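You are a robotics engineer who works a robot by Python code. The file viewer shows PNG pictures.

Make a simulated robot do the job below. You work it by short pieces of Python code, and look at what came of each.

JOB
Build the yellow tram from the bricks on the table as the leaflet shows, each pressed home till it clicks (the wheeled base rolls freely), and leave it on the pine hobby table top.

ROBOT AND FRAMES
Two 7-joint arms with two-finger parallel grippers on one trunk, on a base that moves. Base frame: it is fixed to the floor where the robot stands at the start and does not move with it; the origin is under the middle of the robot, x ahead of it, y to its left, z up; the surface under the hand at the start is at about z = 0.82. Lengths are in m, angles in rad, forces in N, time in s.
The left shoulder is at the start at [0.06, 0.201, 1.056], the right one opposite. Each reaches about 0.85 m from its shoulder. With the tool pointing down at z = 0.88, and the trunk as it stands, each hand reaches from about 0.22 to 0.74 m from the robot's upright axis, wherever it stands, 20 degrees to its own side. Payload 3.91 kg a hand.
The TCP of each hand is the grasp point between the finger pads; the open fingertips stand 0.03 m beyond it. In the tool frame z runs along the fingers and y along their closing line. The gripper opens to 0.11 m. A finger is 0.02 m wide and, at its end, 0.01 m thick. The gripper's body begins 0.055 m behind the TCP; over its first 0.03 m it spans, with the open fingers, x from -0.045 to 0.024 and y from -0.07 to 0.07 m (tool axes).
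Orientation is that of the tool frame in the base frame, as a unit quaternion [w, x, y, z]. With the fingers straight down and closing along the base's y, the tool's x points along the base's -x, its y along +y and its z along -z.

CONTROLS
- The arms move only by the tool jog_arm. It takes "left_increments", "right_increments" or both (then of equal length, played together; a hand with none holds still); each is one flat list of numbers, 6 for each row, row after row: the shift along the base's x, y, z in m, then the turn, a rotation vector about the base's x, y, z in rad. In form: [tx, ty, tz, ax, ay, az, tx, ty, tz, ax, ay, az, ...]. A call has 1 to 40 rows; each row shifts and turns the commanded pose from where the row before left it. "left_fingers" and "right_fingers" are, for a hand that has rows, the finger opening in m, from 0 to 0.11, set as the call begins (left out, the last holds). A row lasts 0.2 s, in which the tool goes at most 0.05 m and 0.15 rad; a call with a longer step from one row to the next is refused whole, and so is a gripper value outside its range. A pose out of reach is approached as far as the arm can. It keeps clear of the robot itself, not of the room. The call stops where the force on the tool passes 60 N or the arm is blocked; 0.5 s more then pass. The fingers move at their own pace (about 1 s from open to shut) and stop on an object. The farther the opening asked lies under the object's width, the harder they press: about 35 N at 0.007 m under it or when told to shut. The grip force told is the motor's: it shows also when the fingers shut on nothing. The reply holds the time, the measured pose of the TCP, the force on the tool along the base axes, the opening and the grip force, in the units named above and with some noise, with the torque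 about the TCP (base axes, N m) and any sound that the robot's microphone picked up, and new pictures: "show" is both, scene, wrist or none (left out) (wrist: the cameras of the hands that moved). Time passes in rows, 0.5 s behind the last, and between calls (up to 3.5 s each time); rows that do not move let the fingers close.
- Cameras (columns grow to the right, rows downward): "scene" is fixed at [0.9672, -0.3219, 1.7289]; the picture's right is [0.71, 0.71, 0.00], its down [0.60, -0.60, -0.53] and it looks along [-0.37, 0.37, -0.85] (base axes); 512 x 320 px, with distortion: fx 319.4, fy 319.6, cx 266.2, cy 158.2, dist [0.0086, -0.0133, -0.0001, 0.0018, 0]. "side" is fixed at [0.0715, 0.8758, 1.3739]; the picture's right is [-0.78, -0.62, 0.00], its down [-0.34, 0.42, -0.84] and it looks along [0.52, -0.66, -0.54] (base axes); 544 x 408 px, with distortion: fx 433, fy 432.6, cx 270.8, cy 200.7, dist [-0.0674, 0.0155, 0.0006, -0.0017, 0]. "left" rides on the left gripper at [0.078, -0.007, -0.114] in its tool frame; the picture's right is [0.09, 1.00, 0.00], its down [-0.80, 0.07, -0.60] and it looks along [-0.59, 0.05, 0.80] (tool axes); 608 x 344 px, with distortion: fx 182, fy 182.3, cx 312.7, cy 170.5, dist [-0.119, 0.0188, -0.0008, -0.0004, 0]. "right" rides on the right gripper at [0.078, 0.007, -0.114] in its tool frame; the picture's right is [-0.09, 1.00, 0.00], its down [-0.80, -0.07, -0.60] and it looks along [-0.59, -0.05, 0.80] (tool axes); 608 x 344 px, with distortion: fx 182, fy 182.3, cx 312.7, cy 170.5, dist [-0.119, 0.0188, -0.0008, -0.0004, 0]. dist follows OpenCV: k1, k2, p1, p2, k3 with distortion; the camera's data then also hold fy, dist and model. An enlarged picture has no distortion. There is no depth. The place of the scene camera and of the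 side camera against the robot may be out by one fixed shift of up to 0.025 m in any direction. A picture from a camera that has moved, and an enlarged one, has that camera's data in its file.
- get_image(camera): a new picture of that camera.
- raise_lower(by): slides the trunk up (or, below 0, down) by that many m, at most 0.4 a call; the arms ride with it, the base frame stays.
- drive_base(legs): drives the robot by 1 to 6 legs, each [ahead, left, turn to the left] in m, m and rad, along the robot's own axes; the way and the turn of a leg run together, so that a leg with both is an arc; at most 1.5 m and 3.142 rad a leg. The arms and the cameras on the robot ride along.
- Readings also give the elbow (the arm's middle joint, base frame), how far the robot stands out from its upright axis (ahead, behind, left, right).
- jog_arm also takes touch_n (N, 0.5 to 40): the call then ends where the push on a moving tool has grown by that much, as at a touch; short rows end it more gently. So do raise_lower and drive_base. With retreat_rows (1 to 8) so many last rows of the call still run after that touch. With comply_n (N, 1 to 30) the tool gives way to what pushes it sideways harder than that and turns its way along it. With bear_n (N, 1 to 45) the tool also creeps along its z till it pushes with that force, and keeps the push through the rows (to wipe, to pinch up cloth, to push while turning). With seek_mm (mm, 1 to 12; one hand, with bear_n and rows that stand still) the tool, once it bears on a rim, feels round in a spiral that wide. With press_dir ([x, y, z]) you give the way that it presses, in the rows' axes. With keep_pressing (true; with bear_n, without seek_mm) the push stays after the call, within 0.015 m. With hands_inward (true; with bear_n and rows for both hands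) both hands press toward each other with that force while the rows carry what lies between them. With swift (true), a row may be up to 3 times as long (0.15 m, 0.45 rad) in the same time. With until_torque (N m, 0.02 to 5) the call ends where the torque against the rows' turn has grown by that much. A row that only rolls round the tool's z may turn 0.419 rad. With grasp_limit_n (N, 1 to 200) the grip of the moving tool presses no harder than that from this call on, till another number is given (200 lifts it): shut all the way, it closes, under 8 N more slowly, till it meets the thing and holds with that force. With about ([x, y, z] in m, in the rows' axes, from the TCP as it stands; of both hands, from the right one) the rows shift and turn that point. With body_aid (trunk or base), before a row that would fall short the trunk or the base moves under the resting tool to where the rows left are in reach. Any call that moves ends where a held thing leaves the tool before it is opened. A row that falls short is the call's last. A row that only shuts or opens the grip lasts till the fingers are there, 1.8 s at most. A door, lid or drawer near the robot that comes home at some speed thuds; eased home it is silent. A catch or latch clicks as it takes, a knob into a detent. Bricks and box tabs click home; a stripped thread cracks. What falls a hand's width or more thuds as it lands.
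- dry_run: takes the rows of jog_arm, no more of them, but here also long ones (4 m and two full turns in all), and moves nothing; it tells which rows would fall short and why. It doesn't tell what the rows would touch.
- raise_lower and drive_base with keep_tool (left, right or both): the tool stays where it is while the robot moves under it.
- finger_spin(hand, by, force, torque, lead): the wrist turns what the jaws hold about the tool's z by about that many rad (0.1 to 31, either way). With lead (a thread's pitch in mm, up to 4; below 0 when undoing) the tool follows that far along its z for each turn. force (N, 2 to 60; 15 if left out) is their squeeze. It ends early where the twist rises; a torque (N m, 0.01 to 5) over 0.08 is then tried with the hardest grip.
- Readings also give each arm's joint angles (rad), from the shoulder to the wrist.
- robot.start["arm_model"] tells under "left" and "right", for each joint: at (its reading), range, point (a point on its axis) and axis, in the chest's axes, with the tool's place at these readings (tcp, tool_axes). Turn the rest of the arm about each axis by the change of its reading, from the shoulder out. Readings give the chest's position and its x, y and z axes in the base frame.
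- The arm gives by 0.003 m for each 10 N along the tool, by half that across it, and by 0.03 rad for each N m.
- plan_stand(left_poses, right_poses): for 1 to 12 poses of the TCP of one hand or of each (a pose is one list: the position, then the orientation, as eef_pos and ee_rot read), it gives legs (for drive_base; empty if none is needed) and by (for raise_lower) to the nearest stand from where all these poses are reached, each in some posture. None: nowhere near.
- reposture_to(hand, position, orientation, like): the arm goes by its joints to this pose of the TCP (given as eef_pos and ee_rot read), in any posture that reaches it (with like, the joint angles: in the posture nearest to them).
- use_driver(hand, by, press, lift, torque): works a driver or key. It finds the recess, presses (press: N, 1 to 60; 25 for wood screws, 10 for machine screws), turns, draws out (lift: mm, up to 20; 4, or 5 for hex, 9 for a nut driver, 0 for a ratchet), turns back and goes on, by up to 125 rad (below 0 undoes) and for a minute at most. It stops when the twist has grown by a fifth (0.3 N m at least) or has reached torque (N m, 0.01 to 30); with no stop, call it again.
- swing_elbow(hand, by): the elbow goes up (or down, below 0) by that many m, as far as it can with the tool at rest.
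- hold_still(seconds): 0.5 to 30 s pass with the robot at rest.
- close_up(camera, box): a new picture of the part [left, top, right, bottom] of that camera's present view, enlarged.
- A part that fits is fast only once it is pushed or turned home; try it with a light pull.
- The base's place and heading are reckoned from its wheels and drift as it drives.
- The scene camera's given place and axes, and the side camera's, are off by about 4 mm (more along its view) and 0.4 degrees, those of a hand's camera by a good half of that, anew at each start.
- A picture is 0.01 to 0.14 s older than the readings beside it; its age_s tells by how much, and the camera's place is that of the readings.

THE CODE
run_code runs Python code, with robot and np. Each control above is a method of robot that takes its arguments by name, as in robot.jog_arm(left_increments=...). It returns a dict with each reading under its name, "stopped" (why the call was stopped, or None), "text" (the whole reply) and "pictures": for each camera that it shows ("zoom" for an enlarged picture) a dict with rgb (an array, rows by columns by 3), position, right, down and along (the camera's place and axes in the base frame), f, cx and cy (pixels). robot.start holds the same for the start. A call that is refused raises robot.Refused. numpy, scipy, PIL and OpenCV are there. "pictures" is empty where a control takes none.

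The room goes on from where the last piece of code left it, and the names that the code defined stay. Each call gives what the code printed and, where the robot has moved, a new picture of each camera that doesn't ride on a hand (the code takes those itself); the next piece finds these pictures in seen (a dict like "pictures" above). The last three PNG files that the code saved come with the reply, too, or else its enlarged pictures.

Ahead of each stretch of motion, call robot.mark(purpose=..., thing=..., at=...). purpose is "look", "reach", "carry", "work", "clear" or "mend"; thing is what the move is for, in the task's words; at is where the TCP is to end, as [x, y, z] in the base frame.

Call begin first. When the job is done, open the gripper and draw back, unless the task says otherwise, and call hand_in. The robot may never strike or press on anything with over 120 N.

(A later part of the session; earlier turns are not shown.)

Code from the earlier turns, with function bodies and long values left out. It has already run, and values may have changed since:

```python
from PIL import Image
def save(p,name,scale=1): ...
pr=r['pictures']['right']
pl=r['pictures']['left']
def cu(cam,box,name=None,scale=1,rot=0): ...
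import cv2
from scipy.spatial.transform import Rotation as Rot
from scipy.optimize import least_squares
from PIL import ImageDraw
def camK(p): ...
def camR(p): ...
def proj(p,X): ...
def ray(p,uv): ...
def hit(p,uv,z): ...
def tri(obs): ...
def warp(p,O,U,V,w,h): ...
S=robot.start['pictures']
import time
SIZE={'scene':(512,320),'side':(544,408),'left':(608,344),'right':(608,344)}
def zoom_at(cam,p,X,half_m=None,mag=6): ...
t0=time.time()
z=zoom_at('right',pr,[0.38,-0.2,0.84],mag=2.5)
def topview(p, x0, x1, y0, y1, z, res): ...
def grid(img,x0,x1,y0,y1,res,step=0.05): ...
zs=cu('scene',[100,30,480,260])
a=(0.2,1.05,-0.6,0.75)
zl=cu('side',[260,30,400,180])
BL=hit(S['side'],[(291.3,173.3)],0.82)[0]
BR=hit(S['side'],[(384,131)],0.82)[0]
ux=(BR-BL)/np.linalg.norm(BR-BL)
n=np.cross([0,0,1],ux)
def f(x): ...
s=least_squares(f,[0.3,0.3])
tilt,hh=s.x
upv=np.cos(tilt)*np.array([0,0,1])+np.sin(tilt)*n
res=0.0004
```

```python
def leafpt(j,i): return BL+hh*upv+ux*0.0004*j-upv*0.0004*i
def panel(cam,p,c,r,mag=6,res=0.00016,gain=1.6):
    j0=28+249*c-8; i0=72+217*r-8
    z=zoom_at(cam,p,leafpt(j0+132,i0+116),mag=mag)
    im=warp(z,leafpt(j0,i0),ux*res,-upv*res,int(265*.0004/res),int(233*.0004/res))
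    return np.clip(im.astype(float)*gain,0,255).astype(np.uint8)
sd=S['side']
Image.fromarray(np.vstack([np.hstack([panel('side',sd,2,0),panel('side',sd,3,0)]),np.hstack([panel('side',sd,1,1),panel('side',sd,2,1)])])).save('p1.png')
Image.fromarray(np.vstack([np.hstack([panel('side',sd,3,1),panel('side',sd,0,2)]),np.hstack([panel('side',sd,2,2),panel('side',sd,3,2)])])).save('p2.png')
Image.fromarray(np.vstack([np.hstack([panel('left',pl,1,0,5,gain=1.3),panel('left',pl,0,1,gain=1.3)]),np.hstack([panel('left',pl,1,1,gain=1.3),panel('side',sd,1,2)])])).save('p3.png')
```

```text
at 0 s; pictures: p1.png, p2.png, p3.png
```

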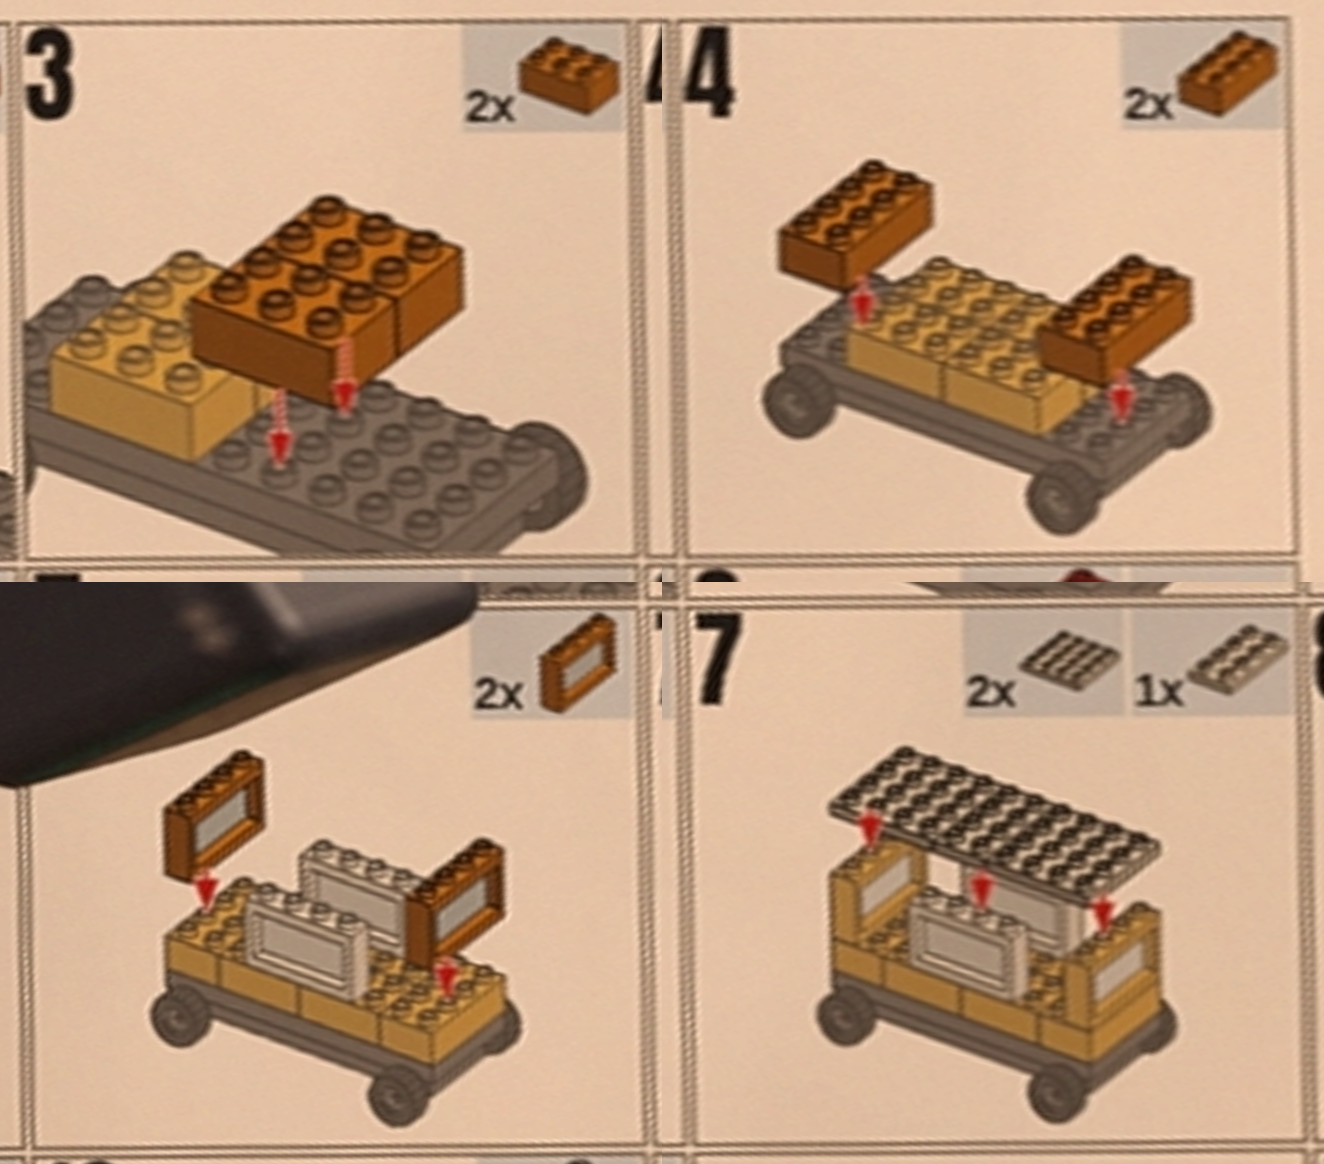

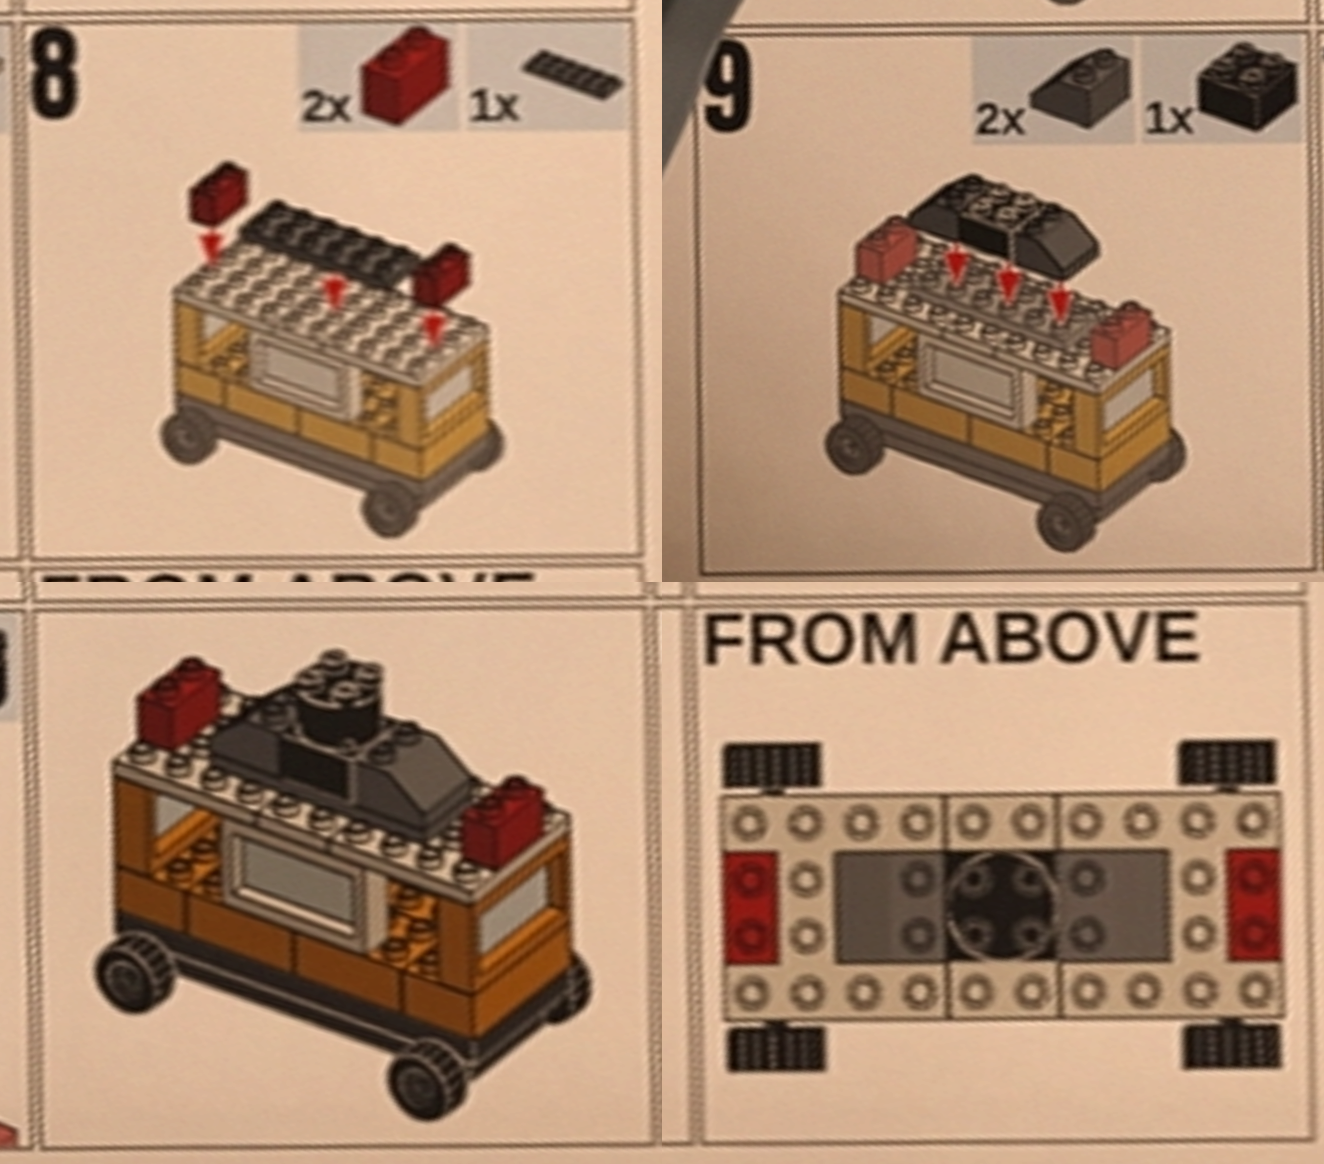

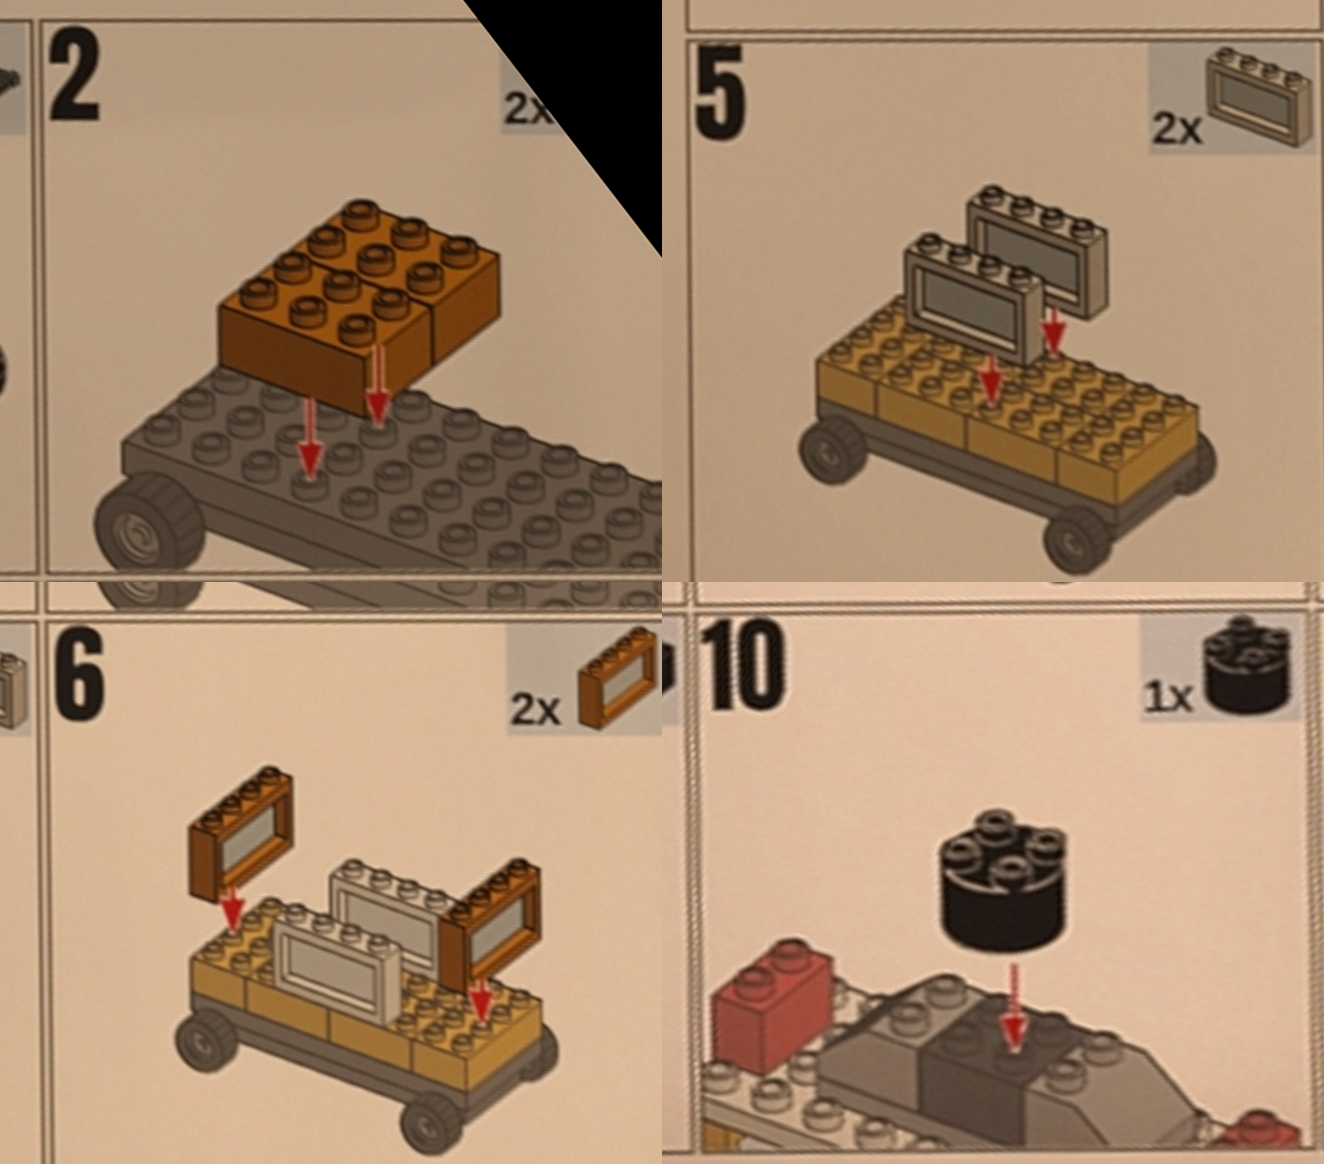

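```python
import pprint
pprint.pprint(robot.start['arm_model'])
def quat(R):
    q=Rot.from_matrix(R).as_quat(); return [float(q[3]),float(q[0]),float(q[1]),float(q[2])]
def Rq(q): return Rot.from_quat([q[1],q[2],q[3],q[0]]).as_matrix()
R0=np.diag([-1.,1,-1])
def Rz(a): return Rot.from_rotvec([0,0,a]).as_matrix()
def Rdown(a): return Rz(a)@R0
for P in [(0.90,0.24),(0.87,0.39),(0.805,0.51),(0.865,0.16),(0.775,0.215),(0.68,0.33),(0.555,0.57),(0.46,0.6)]:
    r=robot.plan_stand(left_poses=[[P[0],P[1],0.852]+quat(Rdown(0))]); print(P,r['text'])
cu('scene',[60,60,260,185],'z1.png',2)
cu('side',[344,200,544,408],'z2.png',2)
cu('scene',[250,0,512,164],'z3.png',2)
```

```text
{'left': {'at': [0.26529,
                 0.31608,
                 -0.09372,
                 1.36136,
                 -0.31887,
                 1.34443,
                 -0.30002],
          'axis': [[-0.0017, 0.3298, 0.9441],
                   [-0.2616, 0.911, -0.3187],
                   [-0.2983, -0.3904, -0.871],
                   [-0.3463, 0.8946, -0.2823],
                   [-0.932, -0.2938, 0.2122],
                   [-0.2954, 0.9551, 0.0252],
                   [-0.0044, -0.0278, 0.9996]],
          'point': [[0.0583, 0.1336, -0.1509],
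                    [0.0581, 0.1867, 0.001],
                    [0.0883, 0.2263, 0.0893],
                    [0.1589, 0.3187, 0.2954],
                    [0.252, 0.348, 0.2742],
                    [0.4497, 0.4103, 0.2292],
                    [0.45, 0.4123, 0.1592]],
          'range': [[-2.25147, 2.25147],
                    [-1.46608, 2.05949],
                    [-2.56563, 2.56563],
                    [0.03491, 2.6529],
                    [-2.86234, 2.86234],
                    [-2.00713, 2.00713],
                    [-3.00197, 3.00197]],
          'slides': [False, False, False, False, False, False, False],
          'tcp': [0.4506, 0.416, 0.0243],
          'tool_axes': [[-1.0, 0.0003, -0.0044],
                        [0.0002, 0.9996, 0.0278],
                        [0.0044, 0.0278, -0.9996]]},
 'right': {'at': [-0.09268,
                  0.48991,
                  0.53791,
                  1.57307,
                  -0.53267,
                  1.37689,
                  0.77021],
           'axis': [[0.0017, 0.356, -0.9345],
                    [-0.0933, 0.9305, 0.3543],
                    [0.467, -0.2734, 0.841],
                    [-0.5306, 0.6742, 0.5138],
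                    [0.7064, 0.6867, -0.1717],
                    [-0.6951, 0.7188, 0.0156],
                    [0.0044, 0.0261, -0.9997]],
           'point': [[0.0583, -0.1588, -0.155],
                     [0.0581, -0.2161, -0.0046],
                     [0.1054, -0.2438, 0.0807],
                     [0.2159, -0.3085, 0.2797],
                     [0.2864, -0.2399, 0.2625],
                     [0.4363, -0.0942, 0.2261],
                     [0.4366, -0.0924, 0.1561]],
           'range': [[-2.25147, 2.25147],
                     [-1.46608, 2.05949],
                     [-2.56563, 2.56563],
                     [0.03491, 2.6529],
                     [-2.86234, 2.86234],
                     [-2.00713, 2.00713],
                     [-3.00197, 3.00197]],
           'slides': [False, False, False, False, False, False, False],
           'tcp': [0.4372, -0.0889, 0.0212],
           'tool_axes': [[-1.0, 0.0018, -0.0044],
                         [0.0017, 0.9997, 0.0261],
                         [0.0044, 0.0261, -0.9997]]}}
(0.9, 0.24) legs: [[1.2, -0.225, 0.0]]
by: 0.0
(0.87, 0.39) legs: [[0.15, 0.3, 0.0], [0.0, 0.0, -1.047]]
by: -0.2
(0.805, 0.51) legs: [[0.15, 0.3, 0.0], [0.0, 0.0, -1.047]]
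by: -0.2
(0.865, 0.16) legs: [[0.15, 0.075, 0.0], [0.0, 0.0, -1.047]]
by: -0.2
(0.775, 0.215) legs: [[0.15, 0.0, 0.0], [0.0, 0.0, -0.524]]
by: -0.2
(0.68, 0.33) legs: [[0.15, 0.075, 0.0]]
by: -0.2
(0.555, 0.57) legs: [[0.0, 0.225, 0.0]]
by: 0.0
(0.46, 0.6) legs: [[0.0, 0.075, 0.0]]
by: 0.0
at 0 s; pictures: scene, side, z1.png, z2.png, z3.png
```

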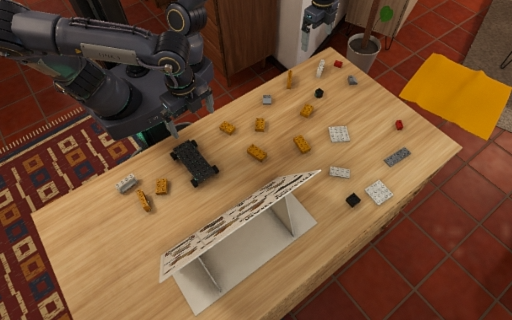

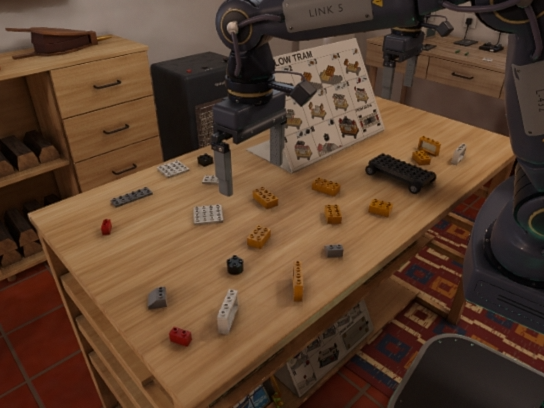

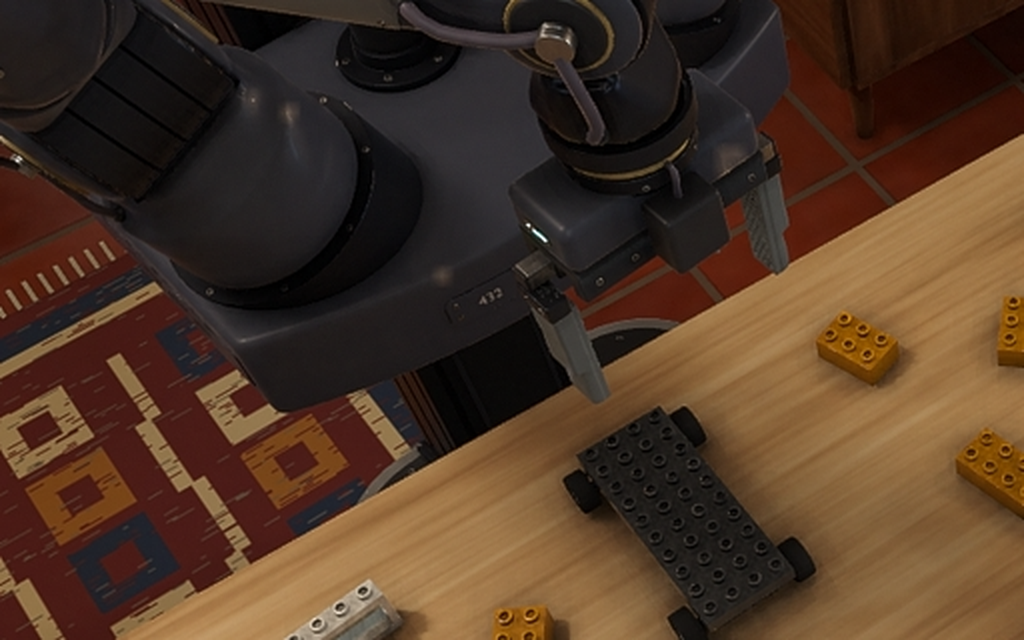

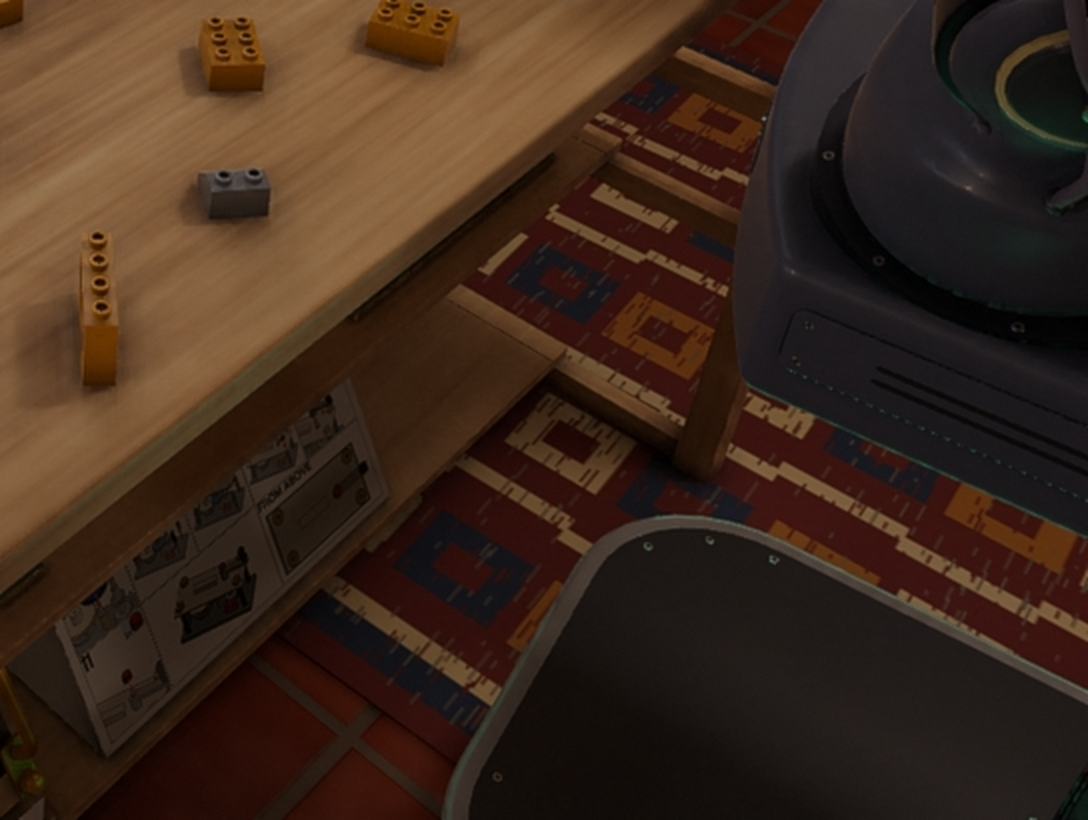

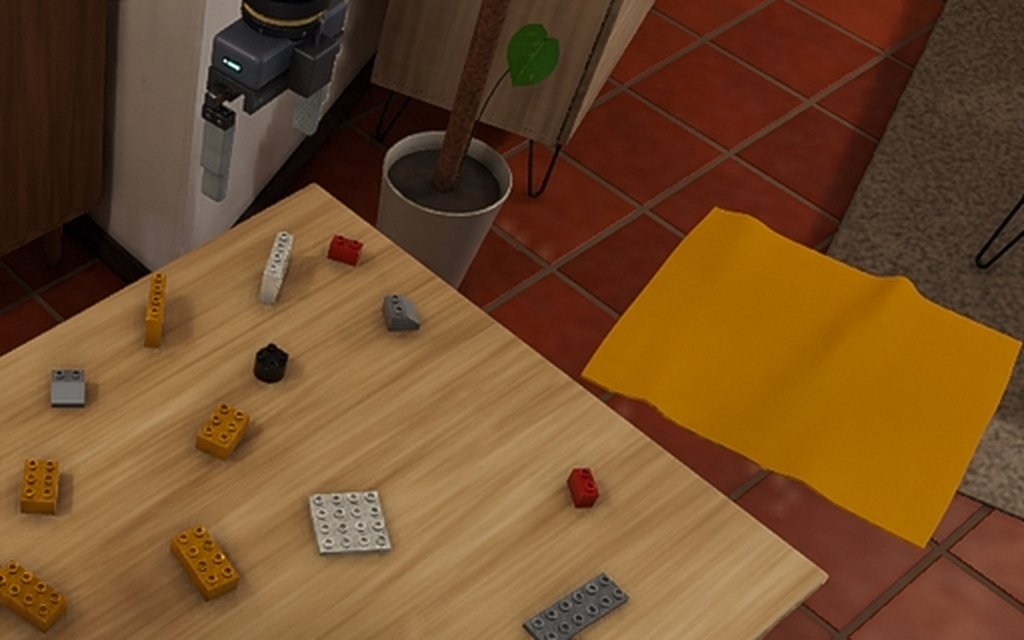

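```python
zb=cu('side',[344,200,544,408])
def H(p,uv,z): return np.round(hit(p,[uv],z)[0],3)
print('leg foot',H(zb,(700/2,470/2),0))
for z in [0.1,0.15,0.2,0.25,0.3,0.35,0.4,0.5]:
    print(z,'shelf front',H(zb,(558/2,358/2),z),H(zb,(100/2,790/2),z),'base corner',H(zb,(610/2,530/2),z),H(zb,(445/2,815/2),z),H(zb,(1085/2,690/2),z))
cu('side',[20,200,290,408],'z1.png',2)
cu('side',[330,250,480,363],'z2.png',2)
cu('scene',[250,150,512,320],'z3.png',2)
```

```text
leg foot [ 0.232 -0.539  0.   ]
0.1 shelf front [ 0.392 -0.496  0.1  ] [0.491 0.212 0.1  ] base corner [ 0.262 -0.308  0.1  ] [0.26  0.054 0.1  ] [-0.125 -0.398  0.1  ]
0.15 shelf front [ 0.379 -0.442  0.15 ] [0.475 0.238 0.15 ] base corner [ 0.255 -0.262  0.15 ] [0.252 0.087 0.15 ] [-0.118 -0.348  0.15 ]
0.2 shelf front [ 0.367 -0.388  0.2  ] [0.458 0.264 0.2  ] base corner [ 0.247 -0.215  0.2  ] [0.245 0.119 0.2  ] [-0.11  -0.298  0.2  ]
0.25 shelf front [ 0.354 -0.335  0.25 ] [0.442 0.29  0.25 ] base corner [ 0.24  -0.169  0.25 ] [0.238 0.151 0.25 ] [-0.102 -0.248  0.25 ]
0.3 shelf front [ 0.342 -0.281  0.3  ] [0.425 0.316 0.3  ] base corner [ 0.232 -0.122  0.3  ] [0.23  0.183 0.3  ] [-0.094 -0.198  0.3  ]
0.35 shelf front [ 0.329 -0.227  0.35 ] [0.409 0.342 0.35 ] base corner [ 0.225 -0.076  0.35 ] [0.223 0.216 0.35 ] [-0.087 -0.148  0.35 ]
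0.4 shelf front [ 0.316 -0.173  0.4  ] [0.392 0.368 0.4  ] base corner [ 0.217 -0.029  0.4  ] [0.215 0.248 0.4  ] [-0.079 -0.098  0.4  ]
0.5 shelf front [ 0.291 -0.065  0.5  ] [0.359 0.42  0.5  ] base corner [0.202 0.064 0.5  ] [0.201 0.312 0.5  ] [-0.064  0.002  0.5  ]
at 0 s; pictures: z1.png, z2.png, z3.png
```

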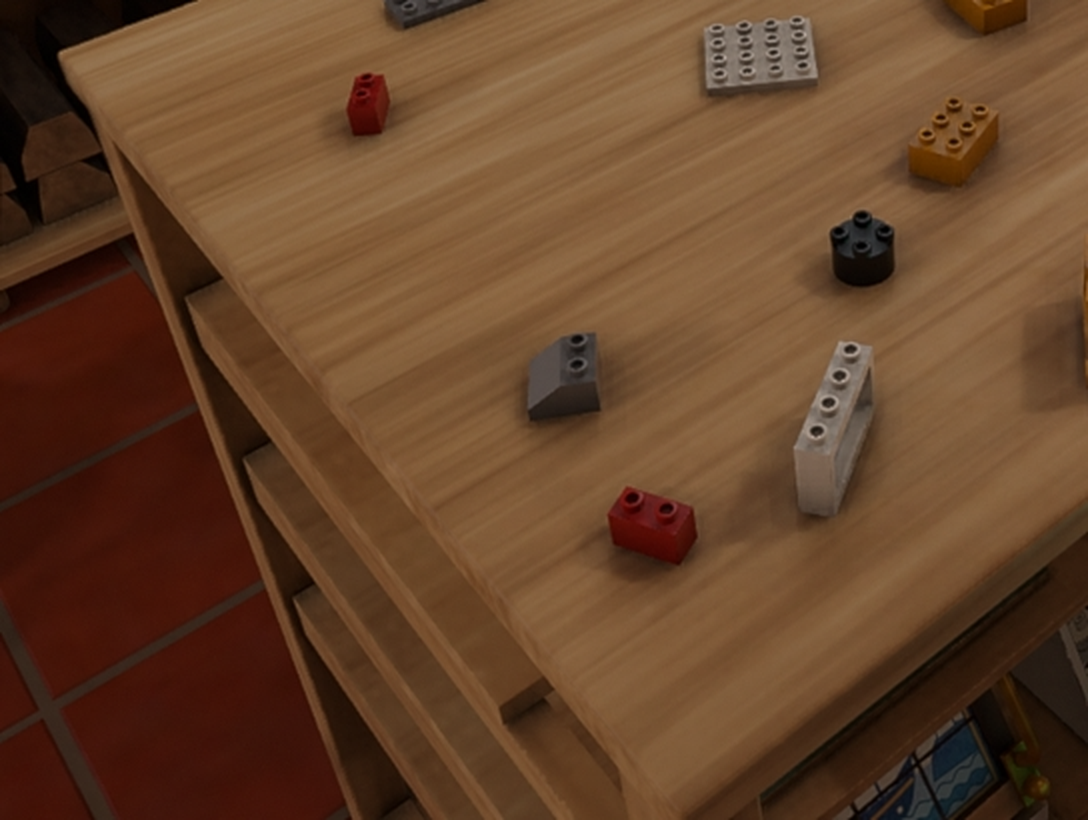

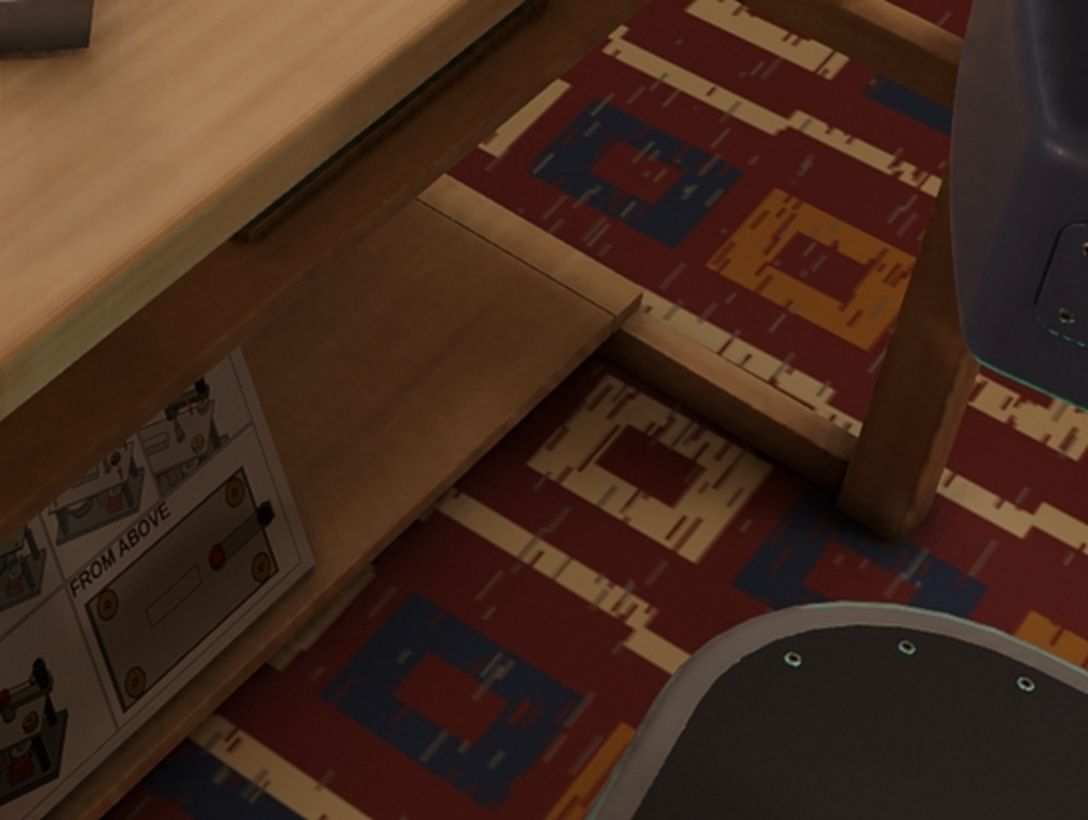

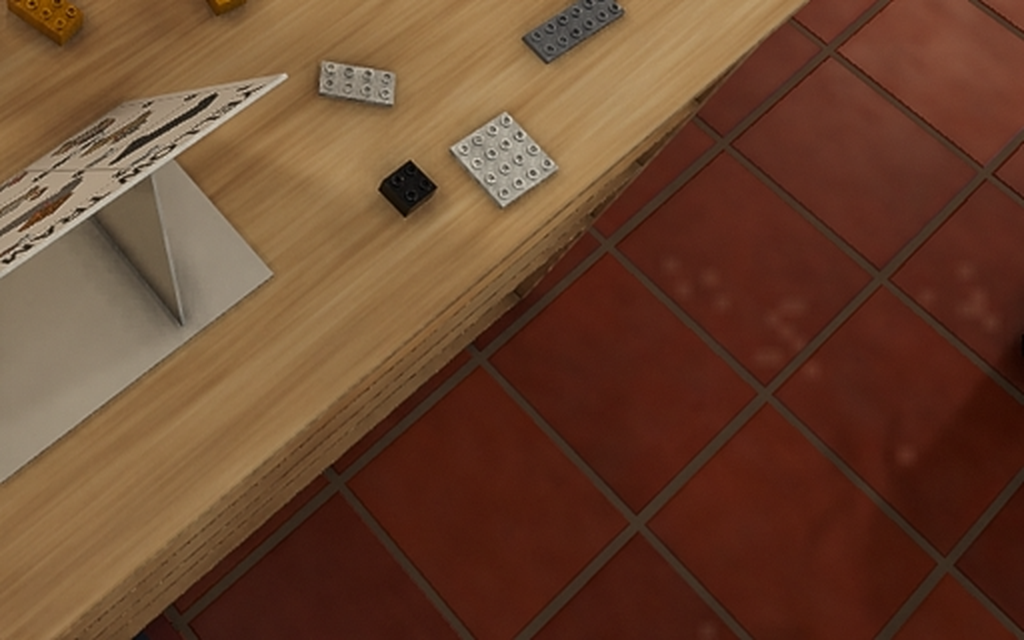

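```python
zc=cu('scene',[60,60,260,185])
C0=np.array(robot.start['chest position']); CA=np.array(robot.start['chest axes']).T
print(C0,CA)
def sym(uvs,uvb):
    def f(x):
        return np.r_[proj(zc,C0+CA@np.array([x[0],-x[1],x[2]]))-np.array(uvs)/2, proj(zb,C0+CA@x)-np.array(uvb)/2]
    s=least_squares(f,[0.1,0.2,-0.2]); return s.x, C0+CA@s.x, s.fun
print(sym((278,410),(745,385)))
print(sym((243,337),(790,272)))
for z in [0.7,0.75,0.8,0.85,0.9]:
    print(z,H(zc,(425/2,370/2),z),H(zc,(540/2,330/2),z),H(zc,(450/2,445/2),z),H(zc,(490/2,296/2),z))
cu('scene',[110,105,195,158],'z1.png',2)
cu('side',[440,120,544,330],'z2.png',2)
```

```text
[0.0015 0.0146 1.0576] [[ 1.      0.      0.0018]
 [ 0.      0.9999  0.0139]
 [-0.0018 -0.0139  0.9999]]
(array([ 0.13752405,  0.24593497, -0.22771115]), array([0.13861417, 0.25734519, 0.82624558]), array([  0.29697021, -10.42413177,  -5.57664431,   3.87166757]))
(array([ 0.13489485,  0.24055385, -0.16072634]), array([0.13610555, 0.2528957 , 0.89330322]), array([ 0.05176773, -8.39282068, -4.35169996,  3.24902369]))
0.7 [ 0.08  -0.131  0.7  ] [ 0.112 -0.044  0.7  ] [ 0.154 -0.157  0.7  ] [ 0.055 -0.052  0.7  ]
0.75 [ 0.123 -0.14   0.75 ] [ 0.153 -0.058  0.75 ] [ 0.193 -0.165  0.75 ] [ 0.099 -0.065  0.75 ]
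0.8 [ 0.167 -0.149  0.8  ] [ 0.195 -0.071  0.8  ] [ 0.233 -0.173  0.8  ] [ 0.143 -0.078  0.8  ]
0.85 [ 0.21  -0.159  0.85 ] [ 0.236 -0.085  0.85 ] [ 0.272 -0.181  0.85 ] [ 0.188 -0.091  0.85 ]
0.9 [ 0.253 -0.168  0.9  ] [ 0.278 -0.098  0.9  ] [ 0.312 -0.189  0.9  ] [ 0.232 -0.105  0.9  ]
at 0 s; pictures: z1.png, z2.png
```

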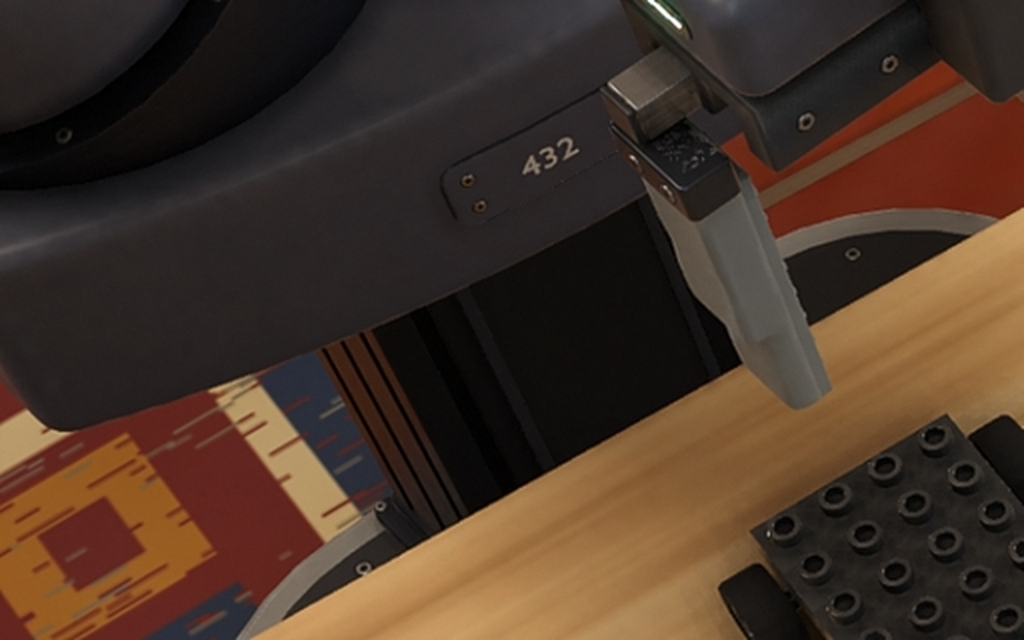

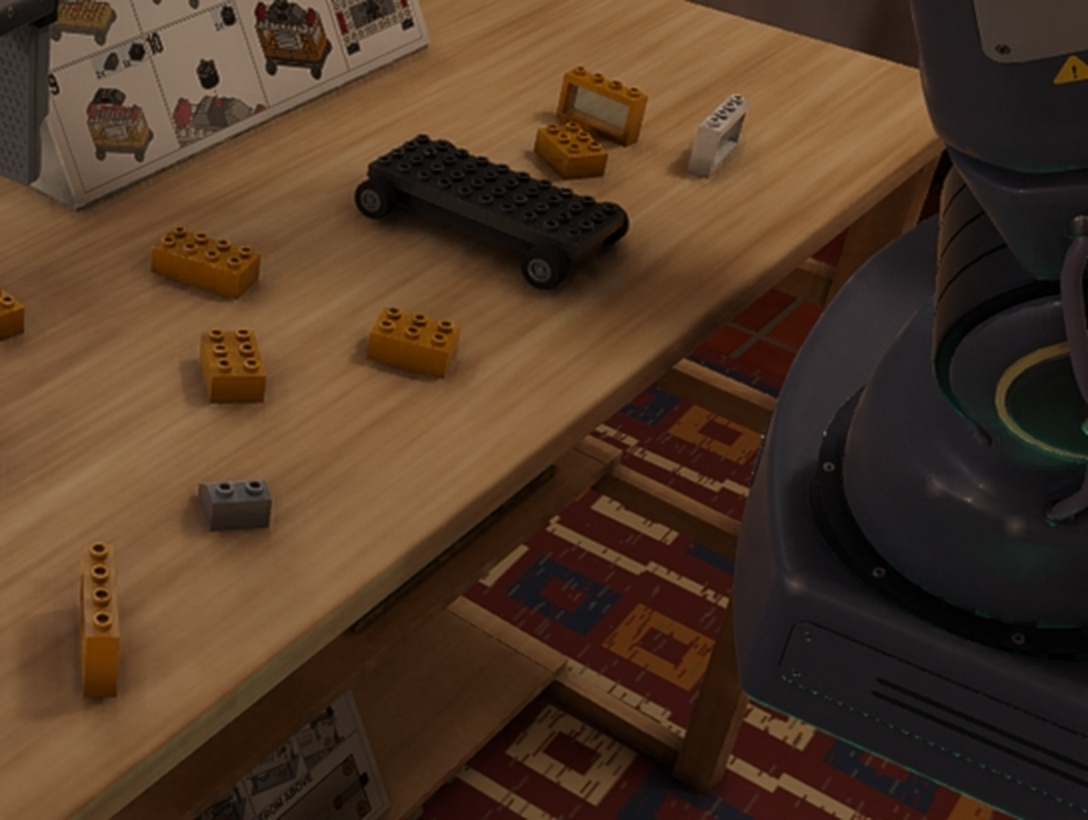

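```python
zr_b=zoom_at('right',pr,[0.415,-0.095,0.85],mag=3); save(zr_b,'z1.png',2)
zr_y=zoom_at('right',pr,[0.41,-0.24,0.84],mag=6); save(zr_y,'z2.png',2)
zs_b=zoom_at('side',sd,[0.415,-0.10,0.845],mag=6); save(zs_b,'z3.png',2)
print({k:(v if k!='rgb' else v.shape) for k,v in zr_y.items()})
print({k:(v if k!='rgb' else v.shape) for k,v in pr.items()})
r=robot.get_image(camera='right'); print(r.keys()); print(r['text']); print({k:(v if k!='rgb' else v.shape) for k,v in r['pictures']['right'].items()})
```

```text
{'position': array([ 0.3625, -0.053 ,  1.1964]), 'right': array([ 0.091 ,  0.9959, -0.0025]), 'down': array([ 0.8013, -0.0718,  0.5939]), 'along': array([ 0.5912, -0.0562, -0.8045]), 'f': 865.3, 'cx': 804.5, 'cy': 613.3, 'age_s': 0.04, 'rgb': (346, 608, 3)}
{'position': array([ 0.3625, -0.053 ,  1.1964]), 'right': array([ 0.091 ,  0.9959, -0.0025]), 'down': array([ 0.8013, -0.0718,  0.5939]), 'along': array([ 0.5912, -0.0562, -0.8045]), 'f': 182.0, 'cx': 312.7, 'cy': 170.5, 'fy': 182.3, 'dist': array([-0.119 ,  0.0188, -0.0008, -0.0004,  0.    ]), 'model': 'radial', 'age_s': 0.04, 'rgb': (344, 608, 3)}
dict_keys(['stopped', 'text', 'taken', 'pictures'])
taken
{'position': array([ 0.3625, -0.053 ,  1.1964]), 'right': array([ 0.091 ,  0.9959, -0.0025]), 'down': array([ 0.8013, -0.0718,  0.5939]), 'along': array([ 0.5912, -0.0562, -0.8045]), 'f': 182.0, 'cx': 312.7, 'cy': 170.5, 'fy': 182.3, 'dist': array([-0.119 ,  0.0188, -0.0008, -0.0004,  0.    ]), 'model': 'radial', 'age_s': 0.04, 'rgb': (344, 608, 3)}
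at 0 s; pictures: z1.png, z2.png, z3.png
```

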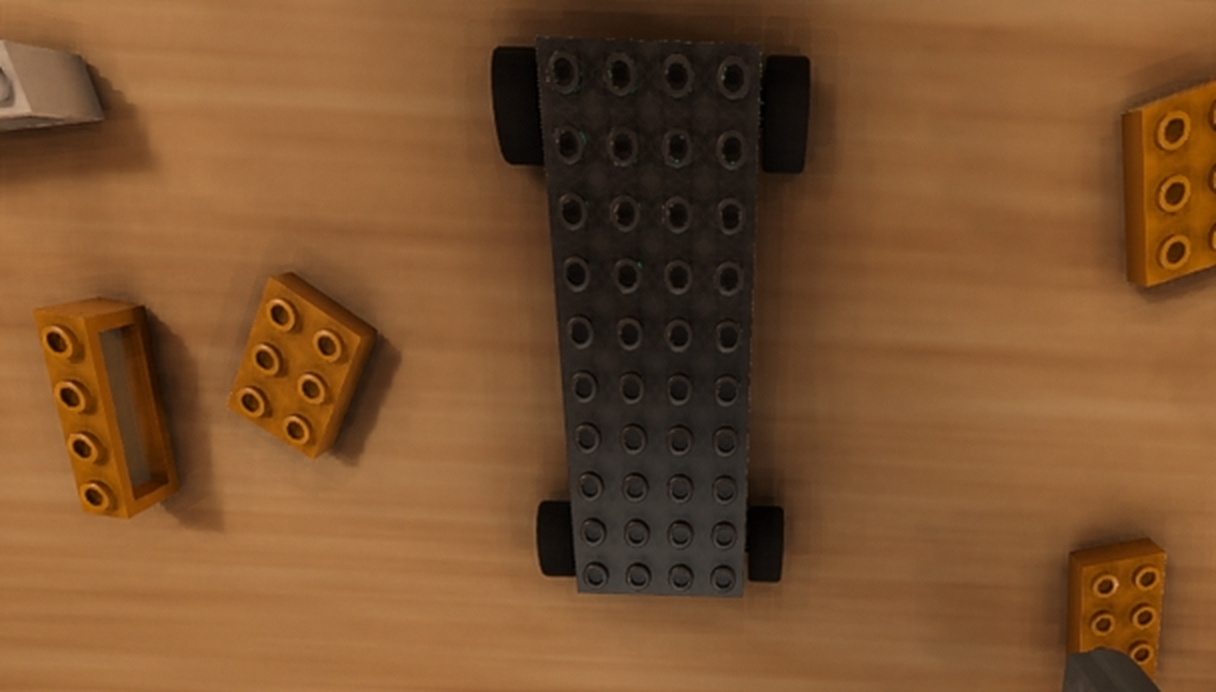

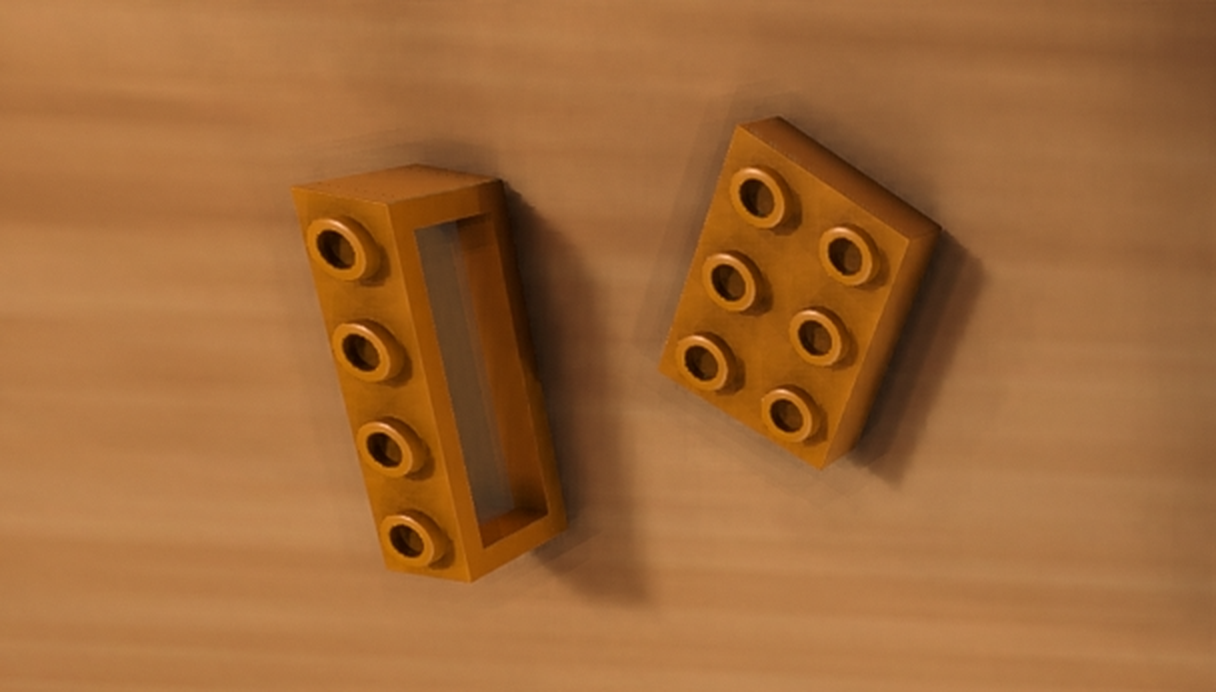

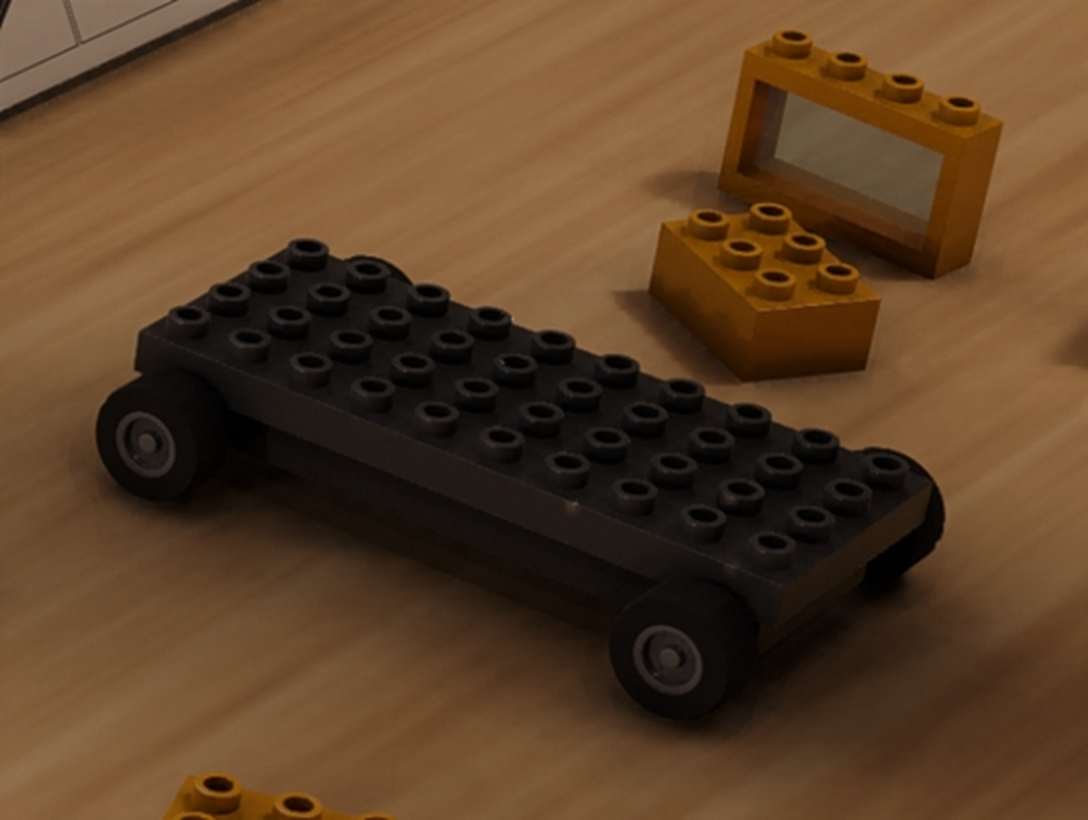

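```python
src=r'''
import numpy as np, cv2
from scipy.spatial.transform import Rotation as Rot
from scipy.optimize import least_squares
from scipy.ndimage import map_coordinates, gaussian_filter
from PIL import Image, ImageDraw
DIM=dict(P=0.016,ro=0.0047,ri=0.0030,hs=0.0044,cl=0.0001,HB=0.0192,HP=0.0064)
def T4(R=np.eye(3),t=(0,0,0)):
    T=np.eye(4); T[:3,:3]=R; T[:3,3]=t; return T
def Txyz(x,y,z,yaw): return T4(Rot.from_rotvec([0,0,yaw]).as_matrix(),(x,y,z))
def tp(T,X): return np.asarray(X)@T[:3,:3].T+T[:3,3]
def boxsolid(lo,hi):
    N=np.vstack([np.eye(3),-np.eye(3)]); return (N,np.r_[hi,-np.array(lo)])
def cylsolid(c,r,z0,z1,n=12):
    a=np.arange(n)*2*np.pi/n; N=np.c_[np.cos(a),np.sin(a),np.zeros(n)]
    d=N[:,:2]@np.array(c)+r*0.985
    return (np.vstack([N,[0,0,1],[0,0,-1]]),np.r_[d,z1,-z0])
def seg(a,b,step=0.002,trim=0.0008):
    a=np.array(a,float);b=np.array(b,float);L=np.linalg.norm(b-a);t=(b-a)/L
    n=max(2,int(L/step)); s=np.linspace(trim,L-trim,n); return a+s[:,None]*t,np.tile(t,(n,1))
def circ(c,r,z,n=16):
    a=(np.arange(n)+.5)*2*np.pi/n
    return np.c_[c[0]+r*np.cos(a),c[1]+r*np.sin(a),np.full(n,z)],np.c_[-np.sin(a),np.cos(a),np.zeros(n)]
def model(kind,D=None):
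    D=D or DIM; P=D['P']; cl=D['cl']
    L,W,H={'b23':(3,2,D['HB']),'b24':(4,2,D['HB']),'b22':(2,2,D['HB']),'b12':(2,1,D['HB']),'win':(4,1,2*D['HB']),
      'p44':(4,4,D['HP']),'p24':(4,2,D['HP']),'p26':(6,2,D['HP']),'base':(10,4,0.0),'slope':(2,2,D['HB']),'round':(2,2,D['HB'])}[kind]
    a=L*P/2-cl; b=W*P/2-cl; z0=-D.get('HD',0.0096) if kind=='base' else 0.0
    E=[];K=[];sol=[]
    def add(e,k): E.append(e); K.extend([k]*len(e[0]))
    studs=[((i-(L-1)/2)*P,(j-(W-1)/2)*P) for i in range(L) for j in range(W)]
    if kind=='round':
        add(circ((0,0),a,H,48),0); add(circ((0,0),a,0,48),1); sol.append(cylsolid((0,0),a,0,H,32))
    elif kind=='slope':
        # studs on the -x half, low side toward +x
        hl=D.get('HL',0.004); studs=[s for s in studs if s[0]<0]
        prof=[(-a,0),(-a,H),(0,H),(a,hl),(a,0)]
        for i,(x,z) in enumerate(prof):
            add(seg((x,-b,z),(x,b,z)),1 if z==0 else 0)
            x2,z2=prof[(i+1)%5]
            for y in(-b,b): add(seg((x,y,z),(x2,y,z2)),1 if z==0 and z2==0 else 0)
        N,d=boxsolid((-a,-b,0),(a,b,H)); n=np.array([H-hl,0,a]); n/=np.linalg.norm(n)
        sol.append((np.vstack([N,n]),np.r_[d,n@[0,0,H]]))
    else:
        c=[(-a,-b),(a,-b),(a,b),(-a,b)]
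        for i in range(4):
            p,q=c[i],c[(i+1)%4]
            add(seg(p+(H,),q+(H,)),0)
            if kind!='base':
                add(seg(p+(z0,),q+(z0,)),1); add(seg(p+(z0,),p+(H,)),2)
        sol.append(boxsolid((-a,-b,z0),(a,b,H)))
    for s in studs:
        add(circ(s,D['ro'],H+D['hs']),3); add(circ(s,D['ri'],H+D['hs'],12),4)
        sol.append(cylsolid(s,D['ro'],H,H+D['hs']))
    return dict(kind=kind,X=np.vstack([e[0] for e in E]),Tn=np.vstack([e[1] for e in E]),K=np.array(K),sol=sol,L=L,W=W,H=H,studs=np.array(studs))
def occluded(X,C,sols,eps=0.00025):
    d=C-X; d/=np.linalg.norm(d,axis=1)[:,None]; occ=np.zeros(len(X),bool)
    for N,dd in sols:
        num=(dd-eps)[None,:]-X@N.T; den=d@N.T
        with np.errstate(divide='ignore',invalid='ignore'):
            t=num/den
        lo=np.where(den<-1e-12,t,-1e9).max(1); hi=np.where(den>1e-12,t,1e9).min(1)
        par=((np.abs(den)<=1e-12)&(num<0)).any(1)
        occ|=(np.maximum(lo,0)<hi)&~par
    return occ
def solT(sols,T):
    return [(N@T[:3,:3].T,d+(N@T[:3,:3].T)@T[:3,3]) for N,d in sols]
def feat(p):
    if '_f' not in p:
        im=np.sqrt(p['rgb'].astype(np.float32)/255+0.01)
        p['_f']=[gaussian_filter(im[...,c],0.8) for c in range(3)]
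    return p['_f']
'''
exec(src); open('bricks_part1.py','w').write(src)
def pz(uv): return (np.array(uv,float)+0.5)/2-0.5
top=hit(zr_y,pz([(738,125),(908,240),(822,470),(659,370)]),0.8392)
print(top,[np.linalg.norm(top[i]-top[i-1]) for i in range(4)])
top=hit(zr_y,pz([(292,187),(388,205),(472,582),(386,568)]),0.8584)
print(top,[np.linalg.norm(top[i]-top[i-1]) for i in range(4)])
print(hit(zr_y,pz([(778,117),(941,229),(414,164),(500,180),(567,528)]),0.82))
top=hit(zr_b,pz([(536,37),(762,46),(743,596),(578,592)]),0.85)
print(top,[np.linalg.norm(top[i]-top[i-1]) for i in range(4)])
```

```text
[[ 0.37310461 -0.20776858  0.8392    ]
 [ 0.39291809 -0.18398254  0.8392    ]
 [ 0.42943948 -0.21355265  0.8392    ]
 [ 0.40949479 -0.23774993  0.8392    ]] [np.float64(0.04715004669526189), np.float64(0.030957224067682962), np.float64(0.046991525454436044), np.float64(0.03135759893426335)]
[[ 0.37425123 -0.27777922  0.8584    ]
 [ 0.37823527 -0.26298729  0.8584    ]
 [ 0.43928584 -0.27869482  0.8584    ]
 [ 0.43532055 -0.29373438  0.8584    ]] [np.float64(0.06311916940974603), np.float64(0.015319064989859856), np.float64(0.06303886489352885), np.float64(0.015553523937926875)]
[[ 0.37313985 -0.20828037  0.82      ]
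 [ 0.39334372 -0.18417622  0.82      ]
 [ 0.37413229 -0.27864713  0.82      ]
 [ 0.37805096 -0.26387681  0.82      ]
 [ 0.43925868 -0.27929853  0.82      ]]
[[ 0.32430407 -0.10601128  0.85      ]
 [ 0.33202813 -0.04264962  0.85      ]
 [ 0.49060447 -0.06144666  0.85      ]
 [ 0.48329369 -0.12469042  0.85      ]] [np.float64(0.16008313082183448), np.float64(0.06383072176565642), np.float64(0.15968652547462997), np.float64(0.06366490426124222)]
at 0 s; pictures: none, as the robot has not moved
```

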